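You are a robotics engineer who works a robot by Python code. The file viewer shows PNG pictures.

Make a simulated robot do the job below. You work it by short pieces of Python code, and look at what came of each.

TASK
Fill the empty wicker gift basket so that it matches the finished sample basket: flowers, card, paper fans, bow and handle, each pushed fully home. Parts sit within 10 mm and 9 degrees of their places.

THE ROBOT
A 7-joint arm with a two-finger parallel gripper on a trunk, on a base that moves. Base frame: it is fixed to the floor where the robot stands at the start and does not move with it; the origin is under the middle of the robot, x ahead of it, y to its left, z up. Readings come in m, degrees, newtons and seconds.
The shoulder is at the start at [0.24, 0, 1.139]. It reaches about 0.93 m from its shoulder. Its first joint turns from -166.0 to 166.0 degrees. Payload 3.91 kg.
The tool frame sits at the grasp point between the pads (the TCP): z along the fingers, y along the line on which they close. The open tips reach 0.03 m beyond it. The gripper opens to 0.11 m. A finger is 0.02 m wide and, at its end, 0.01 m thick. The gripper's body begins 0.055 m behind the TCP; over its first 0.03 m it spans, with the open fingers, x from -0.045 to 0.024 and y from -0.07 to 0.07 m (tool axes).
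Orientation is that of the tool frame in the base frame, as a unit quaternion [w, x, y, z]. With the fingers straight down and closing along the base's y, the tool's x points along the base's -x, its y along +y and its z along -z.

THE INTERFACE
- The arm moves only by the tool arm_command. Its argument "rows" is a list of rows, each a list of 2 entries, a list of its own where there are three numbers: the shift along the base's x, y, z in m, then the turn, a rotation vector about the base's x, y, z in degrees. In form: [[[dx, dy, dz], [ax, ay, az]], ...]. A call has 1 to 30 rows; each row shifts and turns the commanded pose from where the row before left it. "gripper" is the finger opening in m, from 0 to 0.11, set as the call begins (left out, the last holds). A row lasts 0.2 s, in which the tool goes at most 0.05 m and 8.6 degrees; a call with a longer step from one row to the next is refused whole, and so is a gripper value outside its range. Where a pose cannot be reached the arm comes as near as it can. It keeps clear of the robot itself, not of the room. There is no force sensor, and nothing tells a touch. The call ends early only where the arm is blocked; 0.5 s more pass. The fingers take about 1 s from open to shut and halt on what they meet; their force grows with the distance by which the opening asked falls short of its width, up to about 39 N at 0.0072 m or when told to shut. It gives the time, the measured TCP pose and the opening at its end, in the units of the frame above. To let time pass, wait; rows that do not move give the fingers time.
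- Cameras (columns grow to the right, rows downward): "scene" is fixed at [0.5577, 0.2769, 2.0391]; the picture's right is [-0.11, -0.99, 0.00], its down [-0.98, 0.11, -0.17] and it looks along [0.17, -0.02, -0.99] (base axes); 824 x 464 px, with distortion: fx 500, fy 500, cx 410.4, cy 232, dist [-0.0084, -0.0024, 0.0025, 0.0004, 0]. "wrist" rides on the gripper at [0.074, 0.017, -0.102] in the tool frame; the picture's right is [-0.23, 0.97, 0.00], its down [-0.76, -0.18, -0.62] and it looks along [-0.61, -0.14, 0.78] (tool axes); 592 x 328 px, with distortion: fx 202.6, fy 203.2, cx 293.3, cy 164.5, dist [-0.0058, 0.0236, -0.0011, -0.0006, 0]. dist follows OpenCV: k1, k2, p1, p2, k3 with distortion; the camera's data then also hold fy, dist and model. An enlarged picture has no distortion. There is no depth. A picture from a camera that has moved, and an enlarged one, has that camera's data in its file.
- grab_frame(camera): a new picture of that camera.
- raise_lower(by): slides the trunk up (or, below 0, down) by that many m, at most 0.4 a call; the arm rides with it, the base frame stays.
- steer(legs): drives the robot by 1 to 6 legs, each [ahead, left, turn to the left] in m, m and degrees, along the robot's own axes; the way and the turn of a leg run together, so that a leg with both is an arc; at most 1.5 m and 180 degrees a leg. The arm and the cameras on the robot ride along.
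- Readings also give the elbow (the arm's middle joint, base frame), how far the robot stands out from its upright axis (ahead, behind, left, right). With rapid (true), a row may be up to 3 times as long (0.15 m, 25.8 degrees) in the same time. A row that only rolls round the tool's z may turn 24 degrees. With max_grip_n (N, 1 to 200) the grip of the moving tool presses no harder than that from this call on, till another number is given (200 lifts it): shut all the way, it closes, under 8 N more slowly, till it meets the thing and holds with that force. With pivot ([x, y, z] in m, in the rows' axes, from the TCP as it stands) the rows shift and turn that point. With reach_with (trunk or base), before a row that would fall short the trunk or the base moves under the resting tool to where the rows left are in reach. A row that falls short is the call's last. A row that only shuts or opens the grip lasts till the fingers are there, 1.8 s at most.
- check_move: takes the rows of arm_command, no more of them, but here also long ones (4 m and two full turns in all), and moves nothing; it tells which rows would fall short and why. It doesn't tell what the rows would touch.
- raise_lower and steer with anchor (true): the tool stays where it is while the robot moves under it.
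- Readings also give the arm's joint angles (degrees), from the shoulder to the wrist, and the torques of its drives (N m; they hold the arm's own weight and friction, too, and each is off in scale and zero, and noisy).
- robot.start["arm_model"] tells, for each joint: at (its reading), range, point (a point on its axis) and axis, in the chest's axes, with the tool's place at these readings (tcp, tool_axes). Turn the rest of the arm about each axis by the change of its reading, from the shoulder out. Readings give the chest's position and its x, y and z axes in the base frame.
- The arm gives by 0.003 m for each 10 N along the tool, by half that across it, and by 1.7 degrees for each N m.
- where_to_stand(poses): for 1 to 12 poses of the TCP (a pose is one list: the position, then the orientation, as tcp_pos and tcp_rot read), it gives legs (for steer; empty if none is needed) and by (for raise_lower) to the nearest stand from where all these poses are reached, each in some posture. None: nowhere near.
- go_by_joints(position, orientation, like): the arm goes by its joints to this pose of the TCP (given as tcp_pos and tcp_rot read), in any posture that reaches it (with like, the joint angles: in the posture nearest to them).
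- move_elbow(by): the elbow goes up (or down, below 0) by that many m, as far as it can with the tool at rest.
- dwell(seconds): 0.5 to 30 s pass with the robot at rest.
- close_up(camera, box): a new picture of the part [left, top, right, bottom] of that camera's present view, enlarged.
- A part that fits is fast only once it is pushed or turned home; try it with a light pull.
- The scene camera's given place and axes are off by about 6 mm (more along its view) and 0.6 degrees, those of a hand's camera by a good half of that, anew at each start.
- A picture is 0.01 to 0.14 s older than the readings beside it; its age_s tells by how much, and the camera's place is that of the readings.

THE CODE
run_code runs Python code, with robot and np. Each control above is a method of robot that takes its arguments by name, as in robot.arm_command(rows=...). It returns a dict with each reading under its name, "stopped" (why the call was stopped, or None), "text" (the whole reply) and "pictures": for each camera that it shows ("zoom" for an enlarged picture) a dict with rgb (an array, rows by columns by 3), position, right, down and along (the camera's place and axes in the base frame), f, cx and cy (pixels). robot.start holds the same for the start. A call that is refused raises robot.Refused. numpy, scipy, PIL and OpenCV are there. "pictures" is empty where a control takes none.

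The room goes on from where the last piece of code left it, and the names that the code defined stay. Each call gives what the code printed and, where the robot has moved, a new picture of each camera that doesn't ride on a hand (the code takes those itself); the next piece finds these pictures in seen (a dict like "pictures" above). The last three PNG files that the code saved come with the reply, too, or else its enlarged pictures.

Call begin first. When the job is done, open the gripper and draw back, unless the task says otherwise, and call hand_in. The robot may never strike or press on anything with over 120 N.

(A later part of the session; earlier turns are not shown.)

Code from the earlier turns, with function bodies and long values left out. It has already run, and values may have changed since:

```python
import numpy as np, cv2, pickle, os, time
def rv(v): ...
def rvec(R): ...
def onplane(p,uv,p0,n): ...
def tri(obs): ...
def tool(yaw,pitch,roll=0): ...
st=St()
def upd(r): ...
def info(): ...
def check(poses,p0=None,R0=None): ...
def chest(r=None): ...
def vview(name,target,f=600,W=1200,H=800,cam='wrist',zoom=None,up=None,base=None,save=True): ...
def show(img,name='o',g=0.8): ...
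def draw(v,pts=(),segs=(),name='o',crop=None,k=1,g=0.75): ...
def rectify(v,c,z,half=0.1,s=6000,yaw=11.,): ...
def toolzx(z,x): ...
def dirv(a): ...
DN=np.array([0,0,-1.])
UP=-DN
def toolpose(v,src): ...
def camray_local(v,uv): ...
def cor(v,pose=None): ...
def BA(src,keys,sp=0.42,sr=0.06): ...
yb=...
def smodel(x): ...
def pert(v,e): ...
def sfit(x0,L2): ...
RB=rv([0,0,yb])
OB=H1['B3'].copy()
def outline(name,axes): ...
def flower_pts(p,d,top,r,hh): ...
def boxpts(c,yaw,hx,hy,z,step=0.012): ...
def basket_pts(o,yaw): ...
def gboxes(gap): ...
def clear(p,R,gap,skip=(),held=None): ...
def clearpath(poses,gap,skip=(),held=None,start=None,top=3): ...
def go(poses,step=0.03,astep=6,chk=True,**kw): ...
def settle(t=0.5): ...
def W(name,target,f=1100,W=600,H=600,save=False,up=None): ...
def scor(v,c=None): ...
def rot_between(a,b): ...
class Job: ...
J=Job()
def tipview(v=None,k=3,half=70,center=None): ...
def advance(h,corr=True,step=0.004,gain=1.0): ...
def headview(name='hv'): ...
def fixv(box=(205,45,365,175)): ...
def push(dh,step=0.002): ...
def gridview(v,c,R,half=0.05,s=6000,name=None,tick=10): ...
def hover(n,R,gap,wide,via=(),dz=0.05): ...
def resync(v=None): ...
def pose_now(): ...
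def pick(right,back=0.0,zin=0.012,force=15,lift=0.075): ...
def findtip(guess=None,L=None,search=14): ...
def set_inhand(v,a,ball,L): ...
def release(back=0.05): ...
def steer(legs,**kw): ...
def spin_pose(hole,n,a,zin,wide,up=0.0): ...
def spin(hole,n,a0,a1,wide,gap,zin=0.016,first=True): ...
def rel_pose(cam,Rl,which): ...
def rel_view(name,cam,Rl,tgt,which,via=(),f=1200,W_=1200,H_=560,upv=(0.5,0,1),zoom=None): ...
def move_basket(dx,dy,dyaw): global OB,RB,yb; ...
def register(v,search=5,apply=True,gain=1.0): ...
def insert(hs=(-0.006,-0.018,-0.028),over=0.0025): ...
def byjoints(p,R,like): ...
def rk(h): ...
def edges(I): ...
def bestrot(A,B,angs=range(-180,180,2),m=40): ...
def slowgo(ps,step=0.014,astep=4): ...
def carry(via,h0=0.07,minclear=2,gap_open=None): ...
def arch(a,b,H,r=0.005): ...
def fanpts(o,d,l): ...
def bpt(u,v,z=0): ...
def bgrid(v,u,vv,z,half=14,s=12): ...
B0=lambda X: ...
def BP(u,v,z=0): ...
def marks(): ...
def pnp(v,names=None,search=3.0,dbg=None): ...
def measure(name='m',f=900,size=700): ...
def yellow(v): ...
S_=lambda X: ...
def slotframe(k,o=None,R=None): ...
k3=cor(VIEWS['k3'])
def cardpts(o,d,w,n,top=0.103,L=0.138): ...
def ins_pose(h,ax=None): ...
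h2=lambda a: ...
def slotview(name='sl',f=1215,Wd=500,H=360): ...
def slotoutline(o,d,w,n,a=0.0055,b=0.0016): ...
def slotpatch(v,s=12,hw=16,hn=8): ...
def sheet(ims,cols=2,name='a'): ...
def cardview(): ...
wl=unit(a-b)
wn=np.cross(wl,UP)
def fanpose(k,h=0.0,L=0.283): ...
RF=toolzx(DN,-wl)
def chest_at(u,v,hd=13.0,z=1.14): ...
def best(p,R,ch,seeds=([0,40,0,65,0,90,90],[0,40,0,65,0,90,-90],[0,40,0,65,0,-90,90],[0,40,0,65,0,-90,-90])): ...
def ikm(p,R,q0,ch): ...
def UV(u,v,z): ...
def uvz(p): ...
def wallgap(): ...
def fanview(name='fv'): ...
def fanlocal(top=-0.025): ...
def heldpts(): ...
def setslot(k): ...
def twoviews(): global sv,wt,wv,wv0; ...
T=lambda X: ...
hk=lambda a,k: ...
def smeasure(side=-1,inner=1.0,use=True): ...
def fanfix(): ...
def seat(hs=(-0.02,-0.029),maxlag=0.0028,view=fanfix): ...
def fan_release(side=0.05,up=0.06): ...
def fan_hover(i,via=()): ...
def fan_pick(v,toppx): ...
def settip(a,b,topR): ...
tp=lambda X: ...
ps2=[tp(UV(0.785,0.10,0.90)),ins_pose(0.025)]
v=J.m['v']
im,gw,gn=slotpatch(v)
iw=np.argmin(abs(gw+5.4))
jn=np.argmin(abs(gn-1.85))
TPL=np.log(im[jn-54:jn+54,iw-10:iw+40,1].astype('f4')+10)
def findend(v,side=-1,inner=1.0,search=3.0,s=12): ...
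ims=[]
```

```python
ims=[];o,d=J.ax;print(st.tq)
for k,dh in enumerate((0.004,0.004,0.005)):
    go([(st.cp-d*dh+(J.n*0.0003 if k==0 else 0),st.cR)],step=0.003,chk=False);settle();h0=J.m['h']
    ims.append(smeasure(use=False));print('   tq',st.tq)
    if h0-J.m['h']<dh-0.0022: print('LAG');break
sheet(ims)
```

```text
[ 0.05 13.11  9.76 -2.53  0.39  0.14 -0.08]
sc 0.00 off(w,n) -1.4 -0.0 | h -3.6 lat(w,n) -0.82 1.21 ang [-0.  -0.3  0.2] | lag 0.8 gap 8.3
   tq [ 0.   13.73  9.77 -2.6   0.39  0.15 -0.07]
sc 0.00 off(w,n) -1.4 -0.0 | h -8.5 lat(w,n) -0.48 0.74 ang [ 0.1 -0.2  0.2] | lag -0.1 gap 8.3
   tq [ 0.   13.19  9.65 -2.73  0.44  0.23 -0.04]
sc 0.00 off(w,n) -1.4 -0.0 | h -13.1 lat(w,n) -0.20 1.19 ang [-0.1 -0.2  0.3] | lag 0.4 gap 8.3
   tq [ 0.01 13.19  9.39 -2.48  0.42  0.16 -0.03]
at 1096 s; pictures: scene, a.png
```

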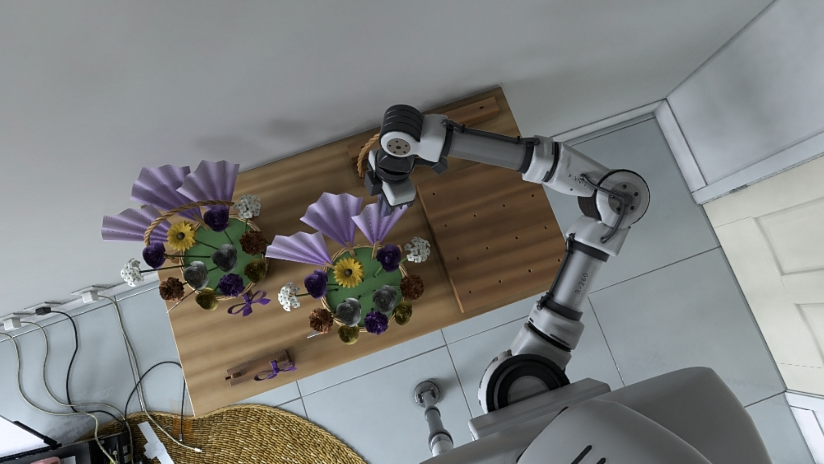

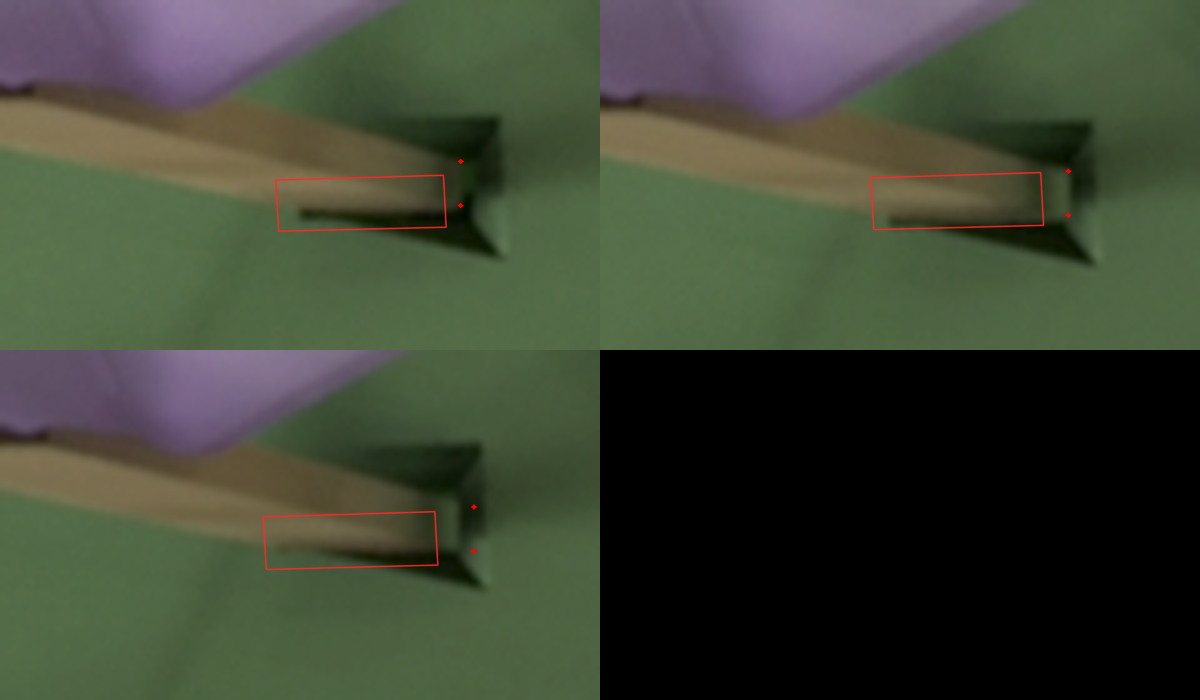

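```python
J.soff=(-J.w*0.4-J.n*0.7)/1000
seat()
```

```text
sc 0.00 off(w,n) -0.4 -0.7 | h -19.5 lat(w,n) 1.28 0.69 ang [ 0.  -0.2  0.1] | lag 0.9 gap 8.3
   tq [-0.01 13.1  10.46 -2.32  0.42  0.63 -0.1 ]
sc 0.00 off(w,n) -0.4 -0.7 | h -30.1 lat(w,n) 1.65 0.70 ang [-0.2 -0.2  0.1] | lag -0.2 gap 8.3
   tq [ 0.44 12.99 10.12 -2.26  0.44  0.36 -0.05]
sc 0.00 off(w,n) -0.4 -0.7 | h -31.7 lat(w,n) 2.24 -0.24 ang [-0.3 -0.1  0.1] | lag 1.1 gap 8.3
   tq [-0.21 13.25  9.81 -2.33  0.51  0.25 -0.09]
sc 0.00 off(w,n) -0.4 -0.7 | h -34.5 lat(w,n) 1.40 -0.02 ang [-0.2 -0.1  0.1] | lag 0.4 gap 8.3
   tq [-0.35 13.02 10.07 -2.13  0.51  0.4  -0.05]
sc 0.00 off(w,n) -0.4 -0.7 | h -34.6 lat(w,n) 1.32 0.25 ang [-0.2 -0.   0.3] | lag 2.3 gap 8.3
   tq [-0.78 12.49  8.25 -1.56  0.5   0.21 -0.04]
OFF by [ 0.1 -0.5  4.9] [0.2  0.38 0.  ]
sc 0.00 off(w,n) -0.4 -0.7 | h -33.9 lat(w,n) 2.39 -0.32 ang [-0.3 -0.2  0.2] | lag 5.0 gap 8.3
   tq [-1.17 11.77  6.39 -0.28  0.39  0.42 -0.06]
at 1103 s; pictures: scene, a.png
```

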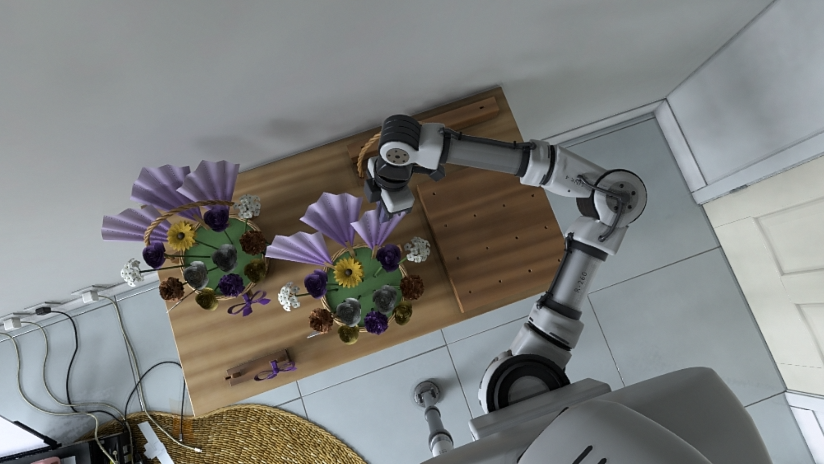

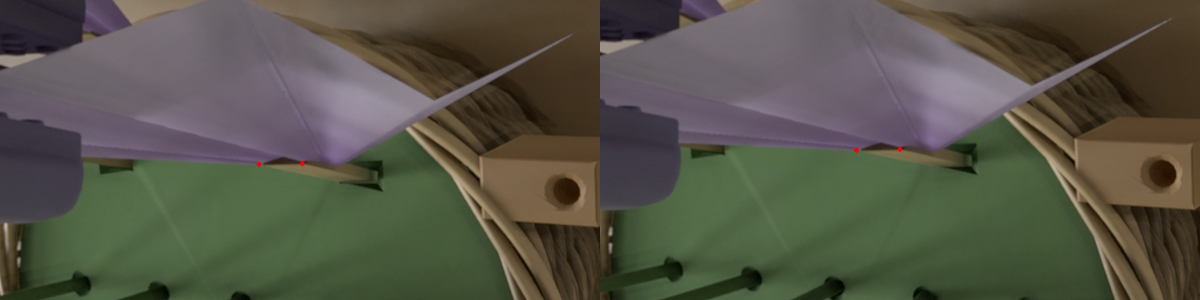

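```python
fan_release(side=0.03,up=0.07)
ps=[(UV(0.84,-0.02,1.15),RF),(UV(0.82,-0.05,1.15),RF)];cl=clearpath(ps,0.036);print(cl);assert cl[0][0]>10
go(ps);settle()
a=scor(vview('sb',BP(20,0,100),f=2600,W=1000,H=900,cam='scene',save=False,up=dirv(yb)));show(a['rgb'],'b')
def drive(u,v,hd=12.8):
    b=st.r['robot x, y, heading'];tg=UV(u,v,0);dv=tg[:2]-b[:2];h=b[2]
    steer([[float(dv@dirv(h)[:2]),float(dv@dirv(h+90)[:2]),hd-h]]);print(uvz(np.array(st.r['robot x, y, heading'])),uvz(st.p))
drive(-0.12,0.02);drive(-0.12,0.25)
```

```text
every row is in reach
t 1108.3 tcp [0.8144 0.2646 1.1245] z [-0.3221  0.2115 -0.9228] x [ 0.2241 -0.93   -0.2914] gap 0.0366 
 q [ 53.7 104.9 -75.3 104.5 130.9 -95.4 -36.2] elbow [0.7083, -0.0877, 1.2421] base [0.1953, 0.0642, 12.0] chest z 1.14
[(31.7, 'p_fR', 'tipB', 0), (82.5, 'p_fC', 'tipB', 0), (86.0, 'p_B5', 'tipA', 0)]
t 1113.9 tcp [0.4943 0.0748 1.1524] z [-0.0037 -0.0047 -1.    ] x [ 0.2538 -0.9672  0.0037] gap 0.0366 
 q [ 73.7 111.6 -67.8 116.3 119.5 -99.1 -41.6] elbow [0.3076, -0.223, 1.2853] base [-0.1183, -0.0145, 13.8] chest z 1.1413
[-0.1186  0.0121 13.8   ] [ 0.4986 -0.0368  1.1524]
t 1117.5 tcp [0.4437 0.2987 1.151 ] z [-0.0025 -0.0031 -1.    ] x [ 0.2387 -0.9711  0.0025] gap 0.0366 
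 q [ 73.7 111.6 -67.8 116.3 119.5 -99.1 -41.6] elbow [0.2482, 0.0021, 1.2811] base [-0.1703, 0.2187, 13.0] chest z 1.1404
[-0.1175  0.251  13.    ] [0.4989 0.1928 1.151 ]
at 1118 s; pictures: scene, a.png, b.png
```

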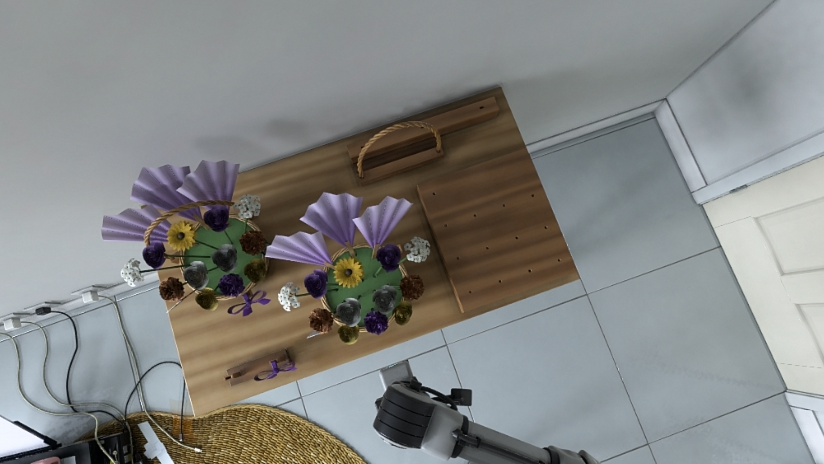

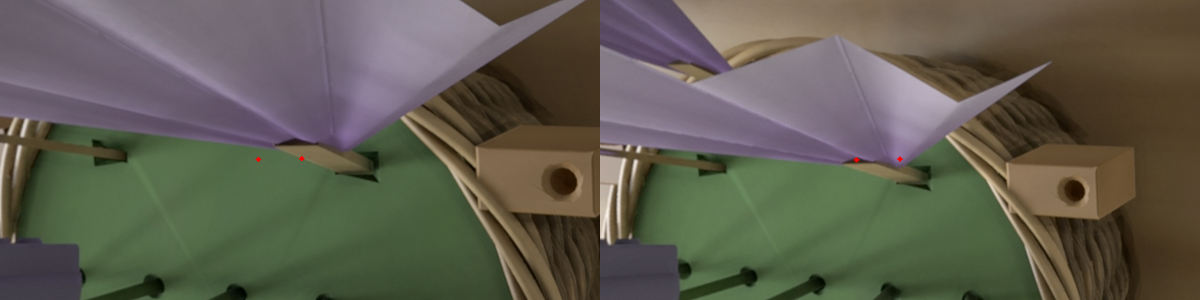

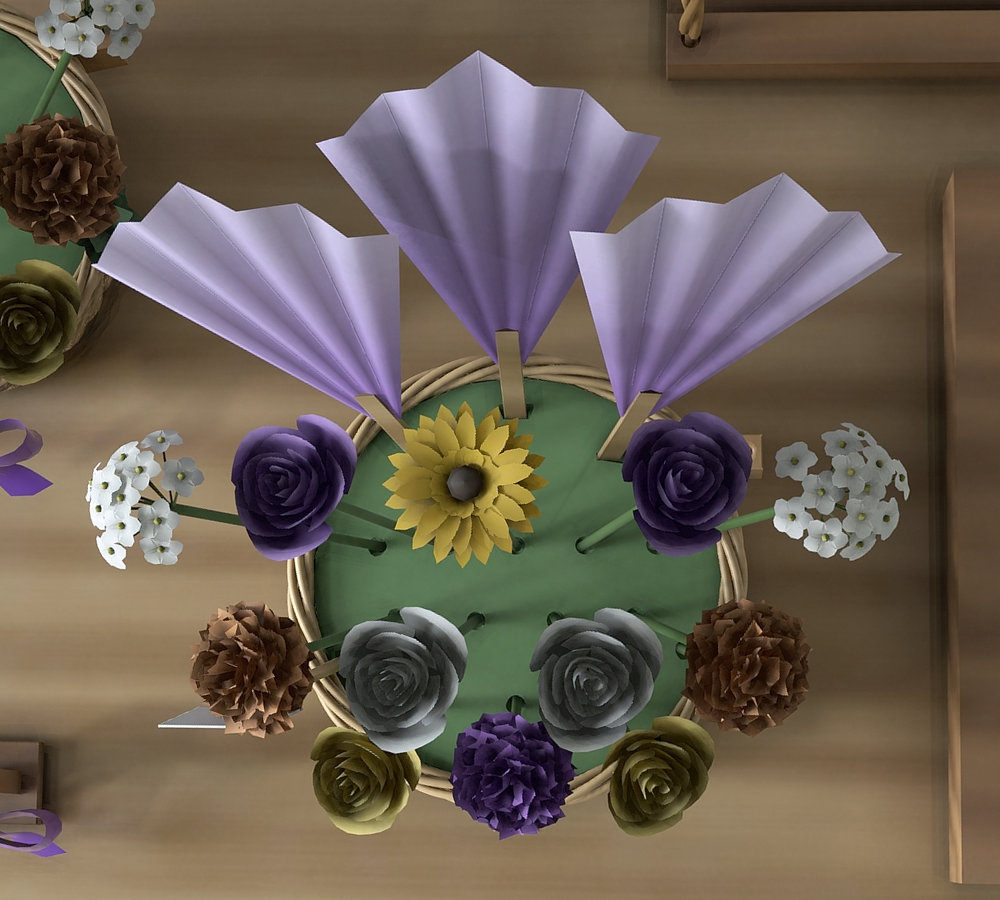

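```python
RPn=toolzx(DN,-wn)
sock=BP(-120,0,-2.2);print(uvz(sock))
ps=[(UV(0.52,0.225,1.10),RPn),(UV(0.54,0.235,0.97),RPn)];cl=clearpath(ps,0.1);print(cl,check(ps));assert cl[0][0]>10
go(ps,gripper=0.1);settle();info()
g1=W('g1',sock,f=1215,W=500,H=400,up=wn);draw(g1,pts=[BP(-126.9,9.8,-2.2),BP(-126.9,-9.8,-2.2)],k=2,name='a')
ps=[(UV(0.562,0.235,1.03),RPn)];print(clearpath(ps,0.1));go(ps);settle()
g2=W('g2',sock,f=1215,W=500,H=400,up=wn);draw(g2,pts=[BP(-126.9,9.8,-2.2),BP(-126.9,-9.8,-2.2)],k=2,name='b')
```

```text
[0.6159 0.2216 0.8675]
[(57.2, 'p_F1', 'tipA', 1), (58.9, 'p_F3', 'tipB', 1), (62.7, 'p_M2', 'box', 1)] every row is in reach
t 1123.3 tcp [0.4752 0.349  0.9709] z [-0.0015 -0.0042 -1.    ] x [-0.974  -0.2264  0.0024] gap 0.0998 
 q [ 62.9 100.2 -89.9 119.8  99.  -85.3  56.4] elbow [0.317, 0.0237, 1.2048] base [-0.1703, 0.2187, 13.0] chest z 1.1388
[(56.0, 'p_F1', 'tipA', 0), (57.3, 'p_F3', 'tipB', 0), (61.7, 'p_F2', 'tipB', 0)]
at 1125 s; pictures: scene, a.png, b.png
```

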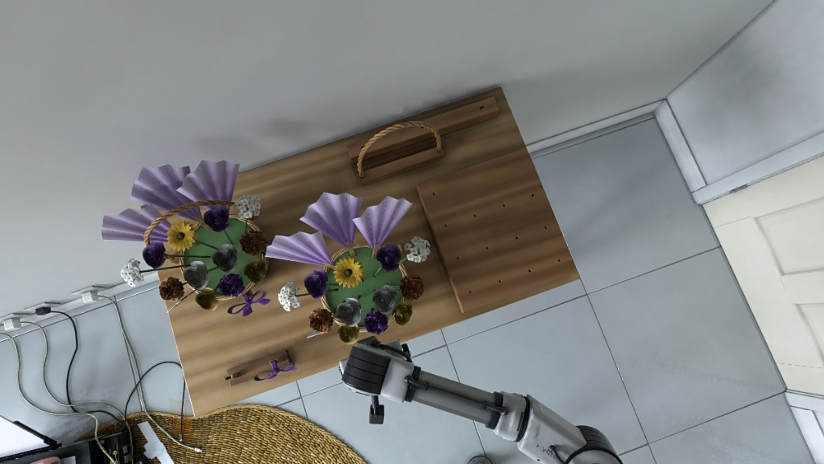

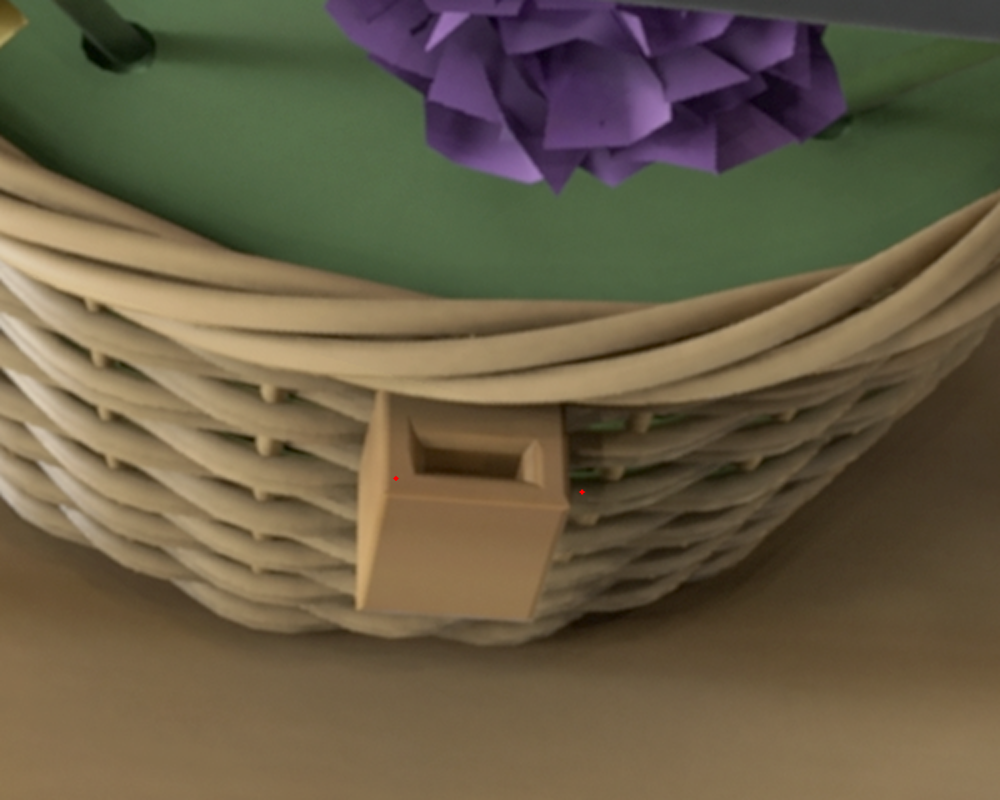

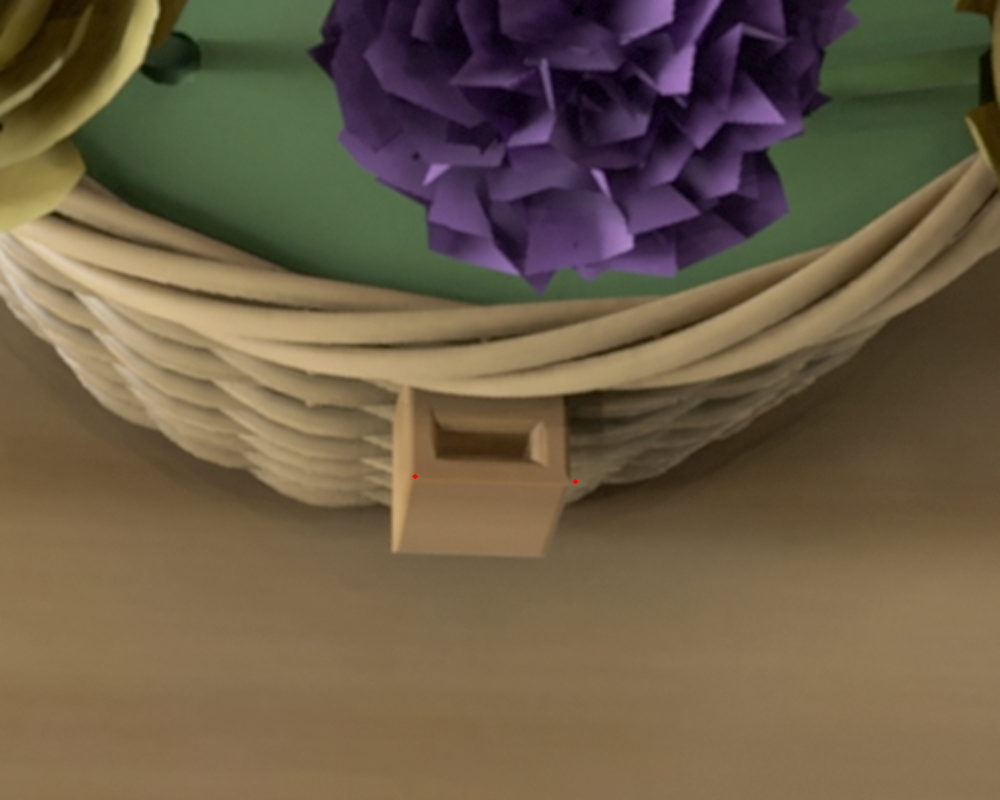

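```python
Rt=rv(wl*-30)@RPn;print(Rt[:,2]@wn)
ps=[(UV(0.52,0.30,0.93),rv([0,0,-20])@Rt)];print(clearpath(ps,0.1),check(ps));go(ps);settle();info()
g3=W('g3',sock,f=1215,W=500,H=400,up=wn+UP);draw(g3,pts=[BP(-126.9,9.8,-2.2),BP(-126.9,-9.8,-2.2)],k=2,name='a')
knot=np.array([0.486,0.6026,0.8446]);print(uvz(knot))
ps=[(UV(0.52,0.40,0.95),RPn),(UV(0.585,0.495,0.92),RPn)];print(clearpath(ps,0.1),check(ps));go(ps);settle();info()
b1=W('bw1',knot,f=1215,W=700,H=450,up=wn);draw(b1,k=2,name='b')
ps=[(UV(0.60,0.495,0.95),RPn),(UV(0.665,0.495,0.95),rv(wl*12)@RPn)];print(clearpath(ps,0.1),check(ps));go(ps);settle();info()
b2=W('bw2',knot,f=1215,W=700,H=450,up=wn);draw(b2,k=2,name='c')
```

```text
0.5
[(52.7, 'p_F1', 'tipA', 0), (60.4, 'p_F2', 'tipB', 0), (67.3, 'p_F3', 'tipB', 0)] every row is in reach
t 1127.0 tcp [0.4401 0.407  0.9287] z [ 0.4975 -0.0595 -0.8654] x [-0.8589  0.106  -0.5011] gap 0.0998 
 q [  53.1  102.4 -101.5  139.8   60.3  -82.9  111.8] elbow [0.3546, 0.073, 1.2103] base [-0.1703, 0.2187, 13.0] chest z 1.14
[0.6076 0.4797 0.8446]
[(6.9, 'bow', 'tipB', 1), (72.8, 'stand', 'tipA', 1), (76.1, 'p_F1', 'tipA', 0)] every row is in reach
t 1129.9 tcp [0.4592 0.6107 0.9203] z [ 0.0022 -0.0018 -1.    ] x [-0.9745 -0.2245 -0.0018] gap 0.0998 
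 q [ 21.9  94.  -96.3  99.2  92.8 -83.2  76.8] elbow [0.421, 0.2522, 1.166] base [-0.1703, 0.2187, 13.0] chest z 1.1435
[(13.9, 'bow', 'tipB', 0), (58.0, 'p_B1', 'body', 1), (62.0, 'p_card', 'finB', 1)] every row is in reach
t 1131.8 tcp [0.5375 0.63   0.951 ] z [-0.2027 -0.049  -0.978 ] x [-0.9533 -0.2187  0.2085] gap 0.0998 
 q [ 12.2  91.5 -92.5  68.8 102.3 -95.   56.7] elbow [0.421, 0.3133, 1.164] base [-0.1703, 0.2187, 13.0] chest z 1.155
at 1132 s; pictures: scene, a.png, b.png, c.png
```

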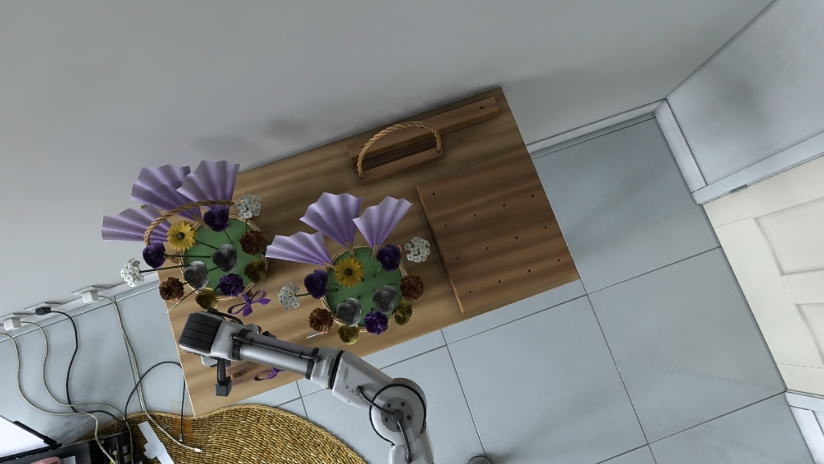

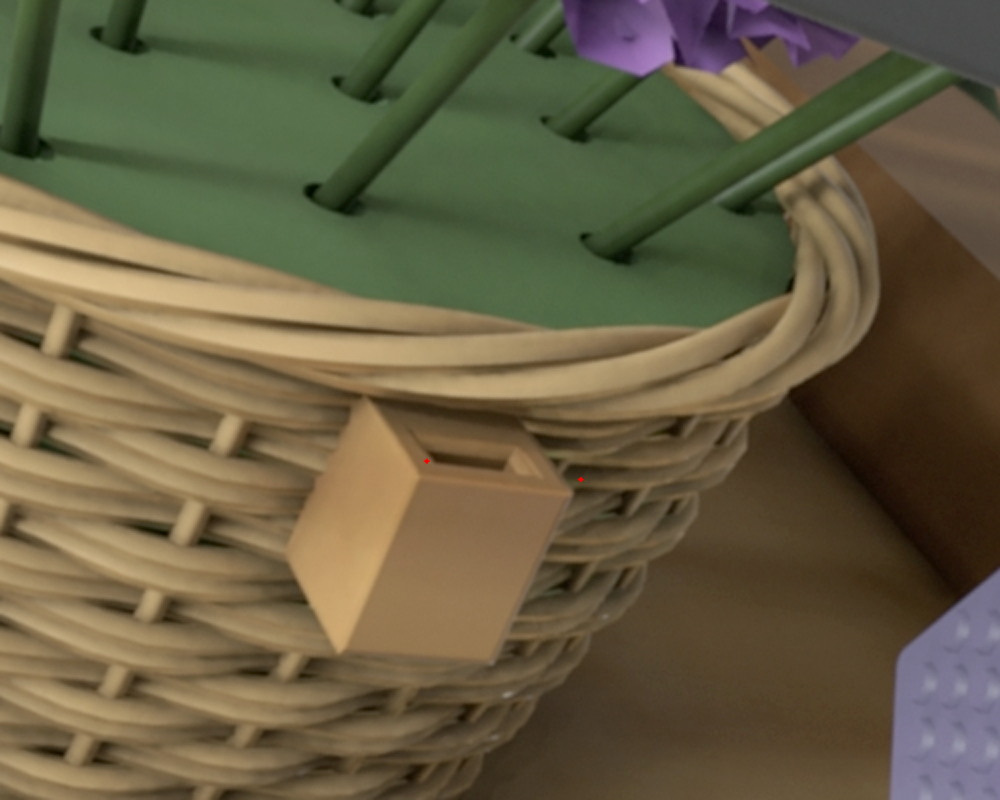

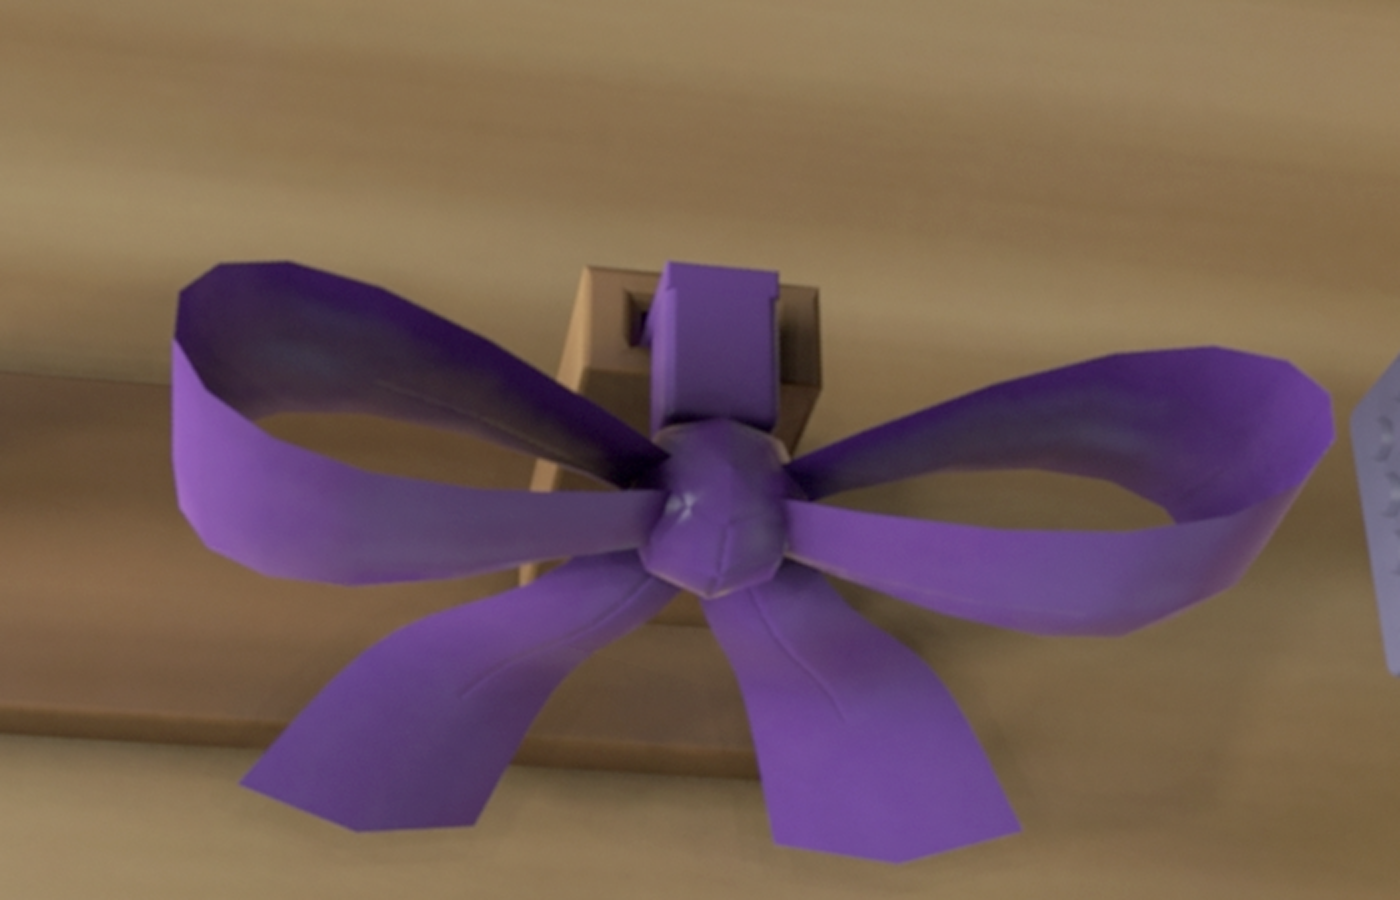

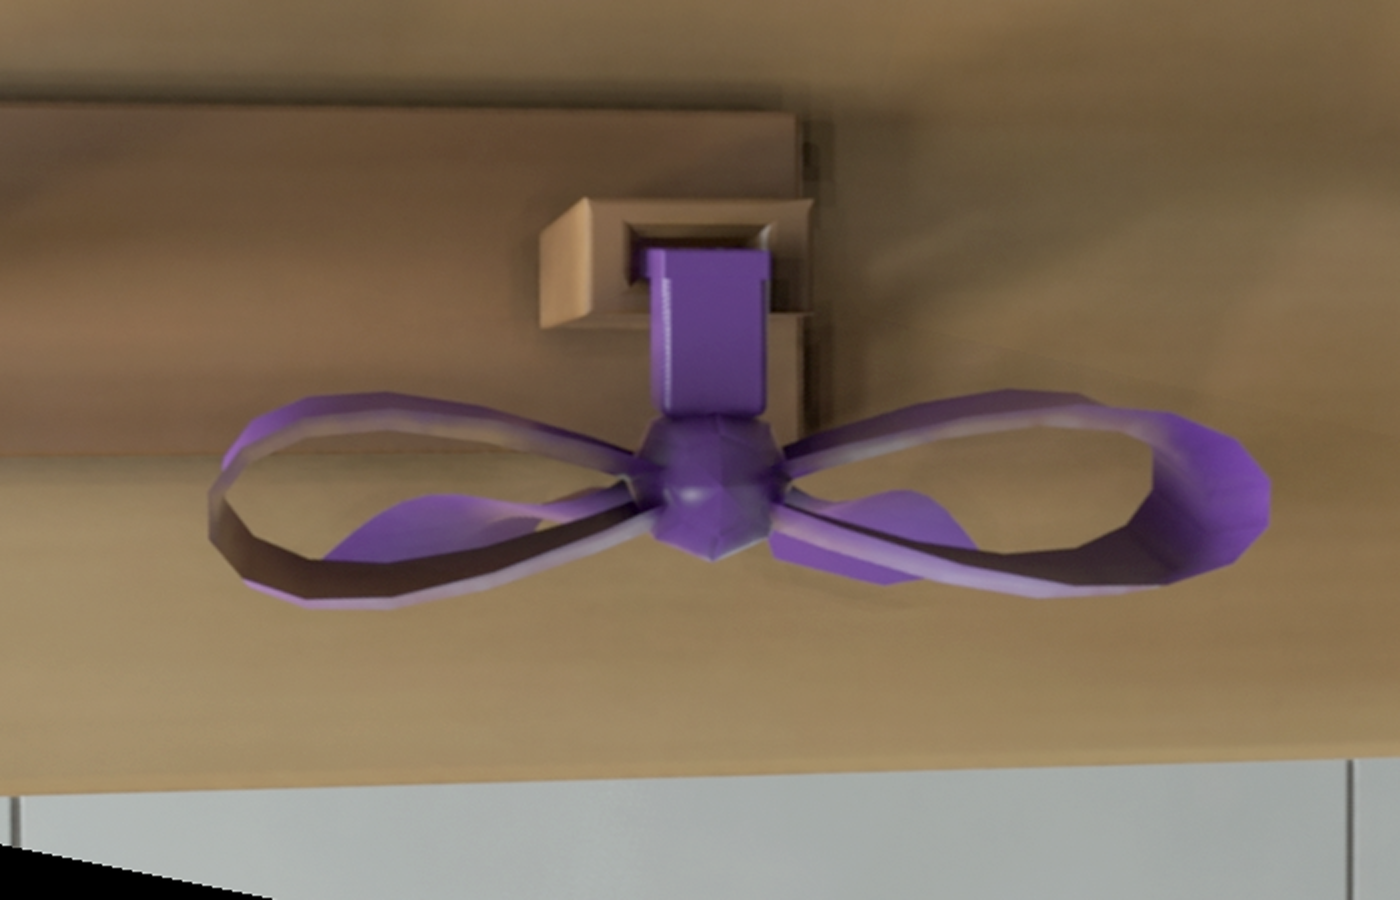

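```python
Rs=tool(103,62)   # looking left, camera above
print(Rs[:,2],Rs[:,0])
Rs=toolzx(DN*np.cos(np.radians(20))+wl*np.sin(np.radians(20)),-wl)
ps=[(UV(0.60,0.47,0.97),RPn),(UV(0.585,0.435,0.94),rv([0,0,45])@RPn),(UV(0.60,0.43,0.90),rv([0,0,8])@Rs)]
print(clearpath(ps,0.1),check(ps))
Rs2=toolzx(DN*np.cos(np.radians(30))-wl*np.sin(np.radians(30)),wl)
ps2=[(UV(0.60,0.50,0.97),RPn),(UV(0.59,0.52,0.96),rv([0,0,-45])@RPn),(UV(0.605,0.55,0.90),Rs2)]
print(clearpath(ps2,0.1),check(ps2))
```

```text
[-0.1056  0.4574 -0.8829] [-0.1986  0.8603  0.4695]
[(10.3, 'bow', 'tipB', 2), (14.8, 'p_F1', 'cam', 2), (22.0, 'p_card', 'body', 2)] every row is in reach
[(16.3, 'bow', 'tipA', 2), (59.5, 'stand', 'tipA', 2), (62.8, 'p_B1', 'body', 0)] every row is in reach
at 1132 s; pictures: scene
```

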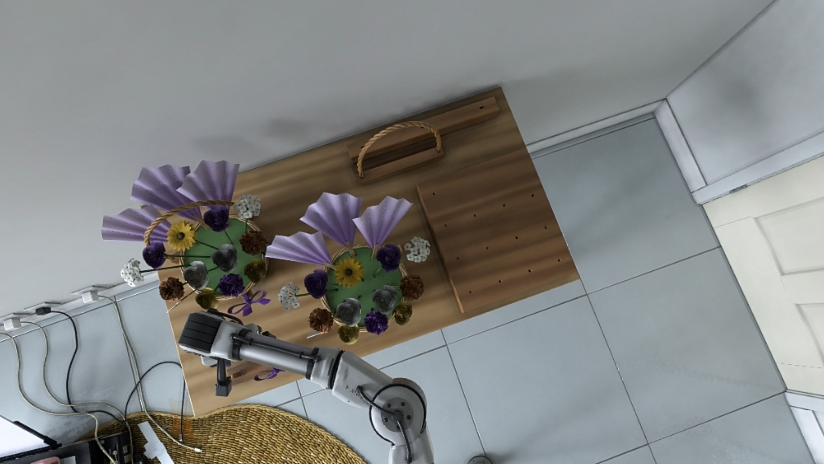

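```python
ps2[-1]=(UV(0.625,0.56,0.905),Rs2);cl=clearpath(ps2,0.1);print(cl);assert cl[0][0]>10
go(ps2);settle();info()
b3=W('bw3',knot+wn*0.005-UP*0.005,f=1215,W=500,H=500,up=UP);draw(b3,k=2,name='a');print(uvz(b3['position']))
```

```text
[(10.7, 'bow', 'tipB', 2), (57.1, 's_bow', 'tipA', 2), (62.8, 'p_B1', 'body', 0)]
t 1136.9 tcp [0.4859 0.6836 0.906 ] z [ 0.1134 -0.4875 -0.8657] x [-0.1951  0.8435 -0.5005] gap 0.0998 
 q [  -9.2   94.8 -108.9   62.8   92.8 -103.9  159.5] elbow [0.3808, 0.4412, 1.1634] base [-0.1703, 0.2187, 13.0] chest z 1.146
[0.6438 0.6747 0.9596]
at 1137 s; pictures: scene, a.png
```

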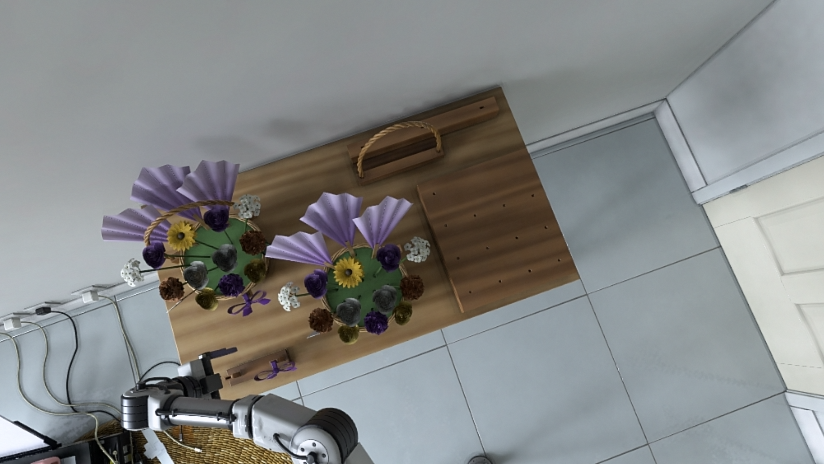

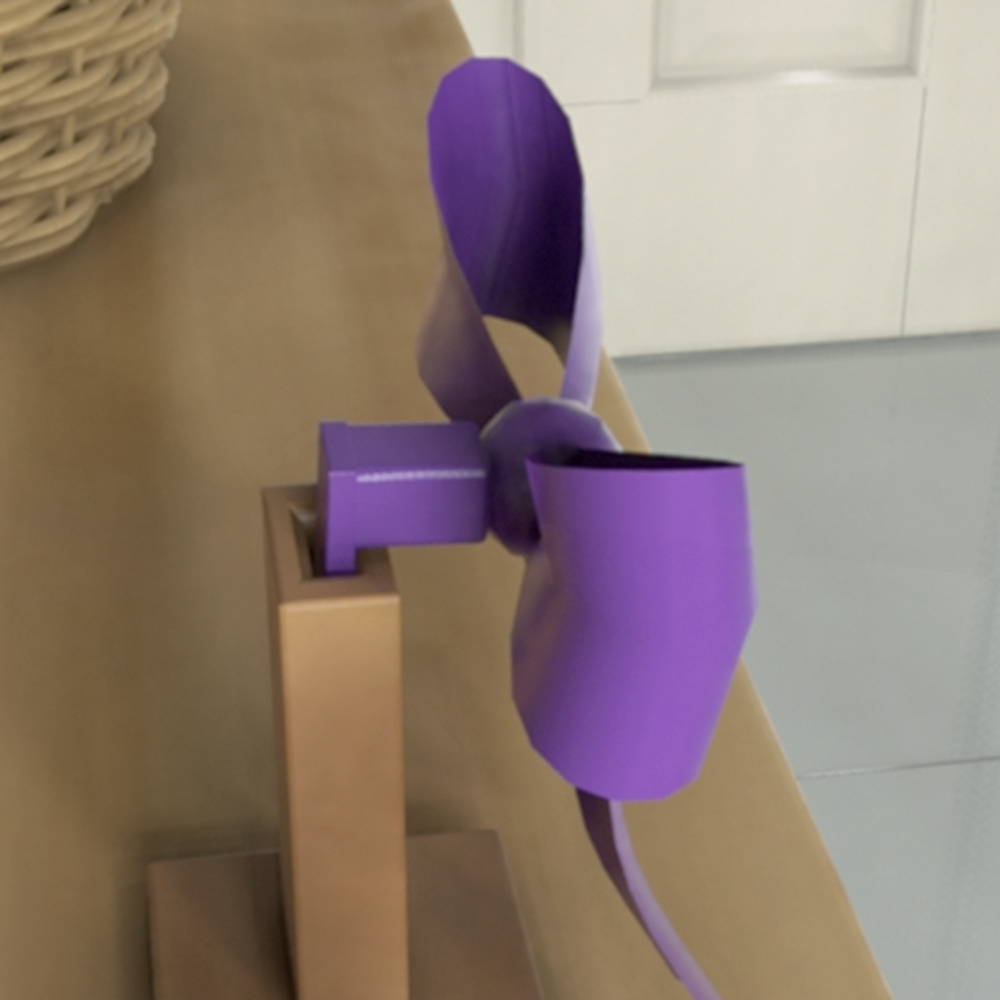

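```python
H=lambda a:hk(a,2)
PB={}
for nme,obs in dict(nBL=[(b1,(669,262)),(b2,(664,250)),(b3,(328,471))],nBR=[(b1,(778,271)),(b2,(769,251)),(b3,(322,423))],
  nFL=[(b1,(668,420)),(b2,(664,412)),(b3,(486,474))],sBL=[(b1,(588,266)),(b2,(587,198)),(b3,(281,602))],sBR=[(b1,(819,288)),(b2,(813,200)),(b3,(262,488))],
  sFL=[(b1,(588,369)),(b2,(593,314)),(b3,(399,596))],sFR=[(b1,(821,385)),(b2,(810,314))],
  loopLt=[(b1,(174,338)),(b2,(210,515)),(b3,(645,470))],loopRt=[(b1,(1333,415)),(b2,(1270,500)),(b3,(490,58))],
  tailL=[(b1,(240,785)),(k3,np.array((578,517))*2+.5)],tailR=[(b1,(1022,829)),(k3,np.array((752,524))*2+.5)],knotF=[(b1,(708,598)),(b2,(714,561))]).items():
    X,r=tri([(v,H(a)) for v,a in obs]);PB[nme]=X
    print(nme,uvz(X),r.round(1))
sc_=(PB['sBL']+PB['sBR']+PB['sFL']+PB['sFR'])/4
for k in PB: print(k,((uvz(PB[k])-uvz(sc_))*1000).round(1))
for a in [(486,540),(355,474),(355,545),(550,398),(525,555)]: print('left plane',a,((uvz(onplane(b3,H(a),PB['nBL'] if a[0]<500 else sc_,wl))-uvz(sc_))*1000).round(1))
print('left loop bottom',((uvz(onplane(b3,H((640,799)),PB['loopLt'],wl))-uvz(sc_))*1000).round(1))
SK={}
for nme,obs in dict(FL=[(g1,(385,493)),(g2,(413,478)),(g3,(421,473))],FR=[(g1,(570,506)),(g2,(568,483)),(g3,(572,492))],
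  cBL=[(g1,(408,417)),(g2,(432,406)),(g3,(406,428))],cBR=[(g1,(542,439)),(g2,(547,422)),(g3,(517,447))],cFL=[(g1,(413,473)),(g2,(436,458)),(g3,(431,461))],cFR=[(g1,(546,484)),(g2,(547,465)),(g3,(545,477))],
  botL=[(g1,(357,608)),(g2,(393,552)),(g3,(339,652))],botR=[(g1,(531,619)),(g2,(543,555)),(g3,(492,662))]).items():
    X,r=tri([(v,H(a)) for v,a in obs]);SK[nme]=X;print(nme,(RB.T@(X-OB)*1000).round(1),r.round(1))
```

```text
nBL [0.628  0.4832 0.8498] [0.5 0.4 0.6]
nBR [0.6279 0.4736 0.8497] [0.3 0.3 0.3]
nFL [0.6133 0.4829 0.8479] [0.6 0.5 0.8]
sBL [0.6333 0.4892 0.84  ] [0.5 0.4 0.5]
sBR [0.6335 0.4675 0.8395] [0.3 0.4 0.4]
sFL [0.6225 0.4888 0.8394] [0.3 0.3 0.5]
sFR [0.6223 0.4678 0.84  ] [0.4 0.4]
loopLt [0.6057 0.5225 0.8691] [1.9 1.  2.7]
loopRt [0.6056 0.4336 0.87  ] [0.3 0.3 0.4]
tailL [0.5946 0.5165 0.8038] [0. 0.]
tailR [0.5973 0.438  0.7976] [0.3 0.3]
knotF [0.599  0.4782 0.8423] [0.2 0.2]
nBL [ 0.1  4.9 10.1]
nBR [ 0.  -4.7 10. ]
nFL [-14.6   4.6   8.2]
sBL [ 5.4 10.9  0.3]
sBR [  5.6 -10.8  -0.2]
sFL [-5.4 10.5 -0.3]
sFR [ -5.6 -10.5   0.3]
loopLt [-22.2  44.2  29.4]
loopRt [-22.3 -44.7  30.3]
tailL [-33.3  38.2 -35.9]
tailR [-30.6 -40.3 -42.1]
knotF [-28.9  -0.1   2.6]
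left plane (486, 540) [-13.9   4.9   1.8]
left plane (355, 474) [-1.8  4.9  9.9]
left plane (355, 545) [-1.6  4.9  2.4]
left plane (550, 398) [-20.6   0.   13.6]
left plane (525, 555) [-18.4   0.   -3.3]
left loop bottom [-20.3  44.2   0.5]
FL [-127.2   10.2   -3.7] [0.8 0.6 0.2]
FR [-127.    -9.1   -3.9] [0.6 0.6 0.2]
cBL [-117.1    7.7   -4.3] [0.7 0.6 0.3]
cBR [-118.4   -6.5   -4.4] [0.6 0.5 0.2]
cFL [-124.1    7.3   -4.1] [0.7 0.6 0.2]
cFR [-124.7   -6.6   -3.8] [0.5 0.5 0.3]
botL [-127.1   10.6  -27.7] [0.5 0.5 0.2]
botR [-127.    -9.1  -27.6] [0.6 0.5 0.2]
at 1137 s; pictures: none, as the robot has not moved
```

```python
for nme,obs in dict(F2tip=[(g1,(558,193)),(g2,(541,295))],F2b=[(g1,(612,185)),(g2,(585,280))],F2c=[(g1,(718,174)),(g2,(677,276))]).items():
    X,r=tri([(v,H(a)) for v,a in obs]);print(nme,(RB.T@(X-OB)*1000).round(1),r.round(1))
def tilted(th,fw=None):
    fw=wn if fw is None else fw;t=np.radians(th)
    return toolzx(fw*np.sin(t)+DN*np.cos(t),fw*np.cos(t)+UP*np.sin(t))
Rbp=tilted(55);cont=UV(0.6056,0.4781,0.855);pbp=cont-Rbp[:,2]*0.014
Rbi=tilted(52,dirv(yb));pbi=BP(-142.3,0.5,12.5)-Rbi[:,2]*0.014
ch=chest()
for p,R in [(pbp,Rbp),(pbi,Rbi),(pbi+UP*0.025-wn*0.05,Rbi)]:
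    for seed in ([30,100,-95,120,60,-80,-100],[30,100,-95,120,-120,80,80]):
        m,q,pts=ikm(p,R,seed,ch);print(round(m),q.round(0),uvz(pts[3]))
print(clearpath([(pbi,Rbi)],0.10,start=(pbi+UP*0.025,Rbi),top=5))
print(clearpath([(pbp,Rbp)],0.108,start=(pbp-Rbp[:,2]*0.06,Rbp),skip=['bow'],top=5))
```

```text
F2tip [-125.6    0.6   43.1] [0.2 0.2]
F2b [-122.9   -4.5   41.8] [0. 0.]
F2c [-124.3  -13.4   46.1] [0.1 0.1]
25 [  23.   86. -115.  122.   20.  -88.  -68.] [0.4629 0.142  1.1091]
9 [  19.   96. -121.  122. -155.   84.  122.] [0.4722 0.1691 1.1629]
10 [  75.   87. -114.  137.   16.  -62.  -94.] [ 0.2475 -0.0832  1.1147]
1 [  79.   76. -110.  137. -163.   65.   73.] [ 0.219  -0.0797  1.0473]
0 [  82.   86. -112.  147.   17.  -66.  -98.] [ 0.2051 -0.0956  1.1086]
0 [  87.   73. -109.  147. -162.   71.   67.] [ 0.1729 -0.0834  1.027 ]
[(14.7, 'p_F1', 'tipB', 0), (14.8, 'p_F3', 'tipA', 0), (16.1, 'basket', 'tipA', 0), (38.0, 'p_F2', 'tipA', 0), (53.4, 'p_S', 'tipA', 0)]
[(40.4, 'stand', 'tipB', 0), (91.2, 'p_card', 'finA', 0), (110.1, 'basket', 'tipA', 0), (115.9, 'p_F1', 'finA', 0), (116.3, 's_bow', 'tipB', 0)]
at 1137 s; pictures: none, as the robot has not moved
```

```python
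ps=[(UV(0.58,0.54,0.98),rv([0,0,-45])@RPn),(UV(0.52,0.48,1.0),RPn),(UV(0.50,0.46,1.0),RF)]
cl=clearpath(ps,0.1);print(cl,check(ps));assert cl[0][0]>8
go(ps);info();drive(-0.20,0.22)
ps=[(UV(0.47,0.47,0.98),rv([0,0,50])@rv(wl*-0)@RF),(UV(0.49,0.47,0.96),tilted(25)),(pbp-Rbp[:,2]*0.08,Rbp)]
print(clearpath(ps,0.108),check(ps))
```

```text
[(15.5, 'bow', 'tipB', 0), (60.5, 's_bow', 'tipA', 0), (68.6, 'stand', 'tipA', 0)] every row is in reach
t 1144.0 tcp [0.3857 0.5591 1.002 ] z [-0.0034  0.0053 -1.    ] x [ 0.2207 -0.9753 -0.0059] gap 0.0998 
 q [ 30.4  93.  -81.7 117.2  96.6 -95.9  -2.5] elbow [0.4158, 0.2013, 1.1666] base [-0.1703, 0.2187, 13.0] chest z 1.1411
t 1146.4 tcp [0.3114 0.5073 1.0011] z [-0.0031  0.0025 -1.    ] x [ 0.2152 -0.9766 -0.0031] gap 0.0998 
 q [ 30.4  93.  -81.7 117.2  96.6 -95.8  -2.3] elbow [0.3405, 0.1502, 1.1647] base [-0.2471, 0.1717, 12.7] chest z 1.1411
[-0.2028  0.2223 12.7   ] [0.4162 0.4255 1.0011]
[(34.3, 'bow', 'tipB', 2), (101.7, 'stand', 'tipB', 2), (110.8, 'p_card', 'tipA', 2)] every row is in reach
at 1146 s; pictures: scene
```

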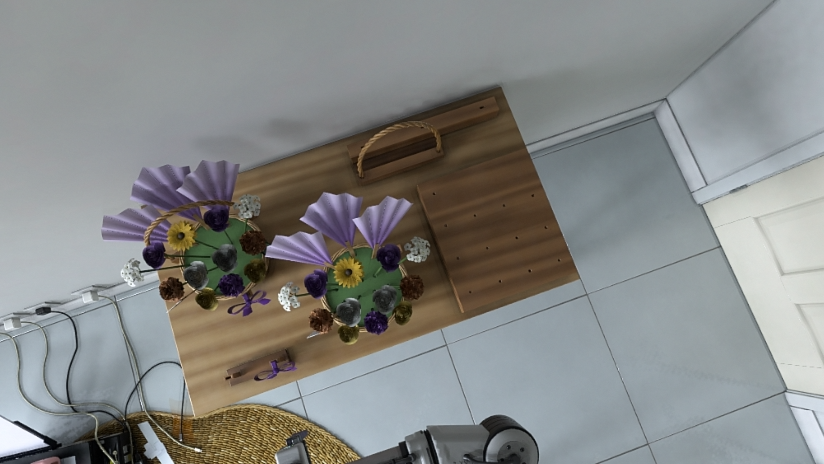

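```python
go(ps,gripper=0.11,max_grip_n=200);settle();info();st.cp,st.cR=pose_now()
go([(pbp-Rbp[:,2]*0.035,Rbp)],step=0.01,chk=False);settle()
def bowview(name='bv',Wd=900,Hh=520): return W(name,knot+wn*0.008+UP*0.005,f=1215,W=Wd,H=Hh,up=wn)
b4=bowview();p,R=b4['tool'];print((p-pbp)@Rbp*1000,rvec(R@Rbp.T))
draw(b4,pts=[PB[k] for k in ('nBL','nBR','loopLt','loopRt','sBL','sBR','sFL','sFR')],k=1.5,name='a')
```

```text
t 1152.3 tcp [0.4097 0.5869 0.9092] z [ 0.7971  0.187  -0.5741] x [0.56   0.1269 0.8187] gap 0.1094 
 q [  18.    91.9 -111.2  117.8   27.8  -87.1  -67.8] elbow [0.3481, 0.226, 1.1489] base [-0.2471, 0.1717, 12.7] chest z 1.1529
[  0.3856   0.3182 -34.2253] [-0.3406  0.0911 -0.2785]
at 1154 s; pictures: scene, a.png
```

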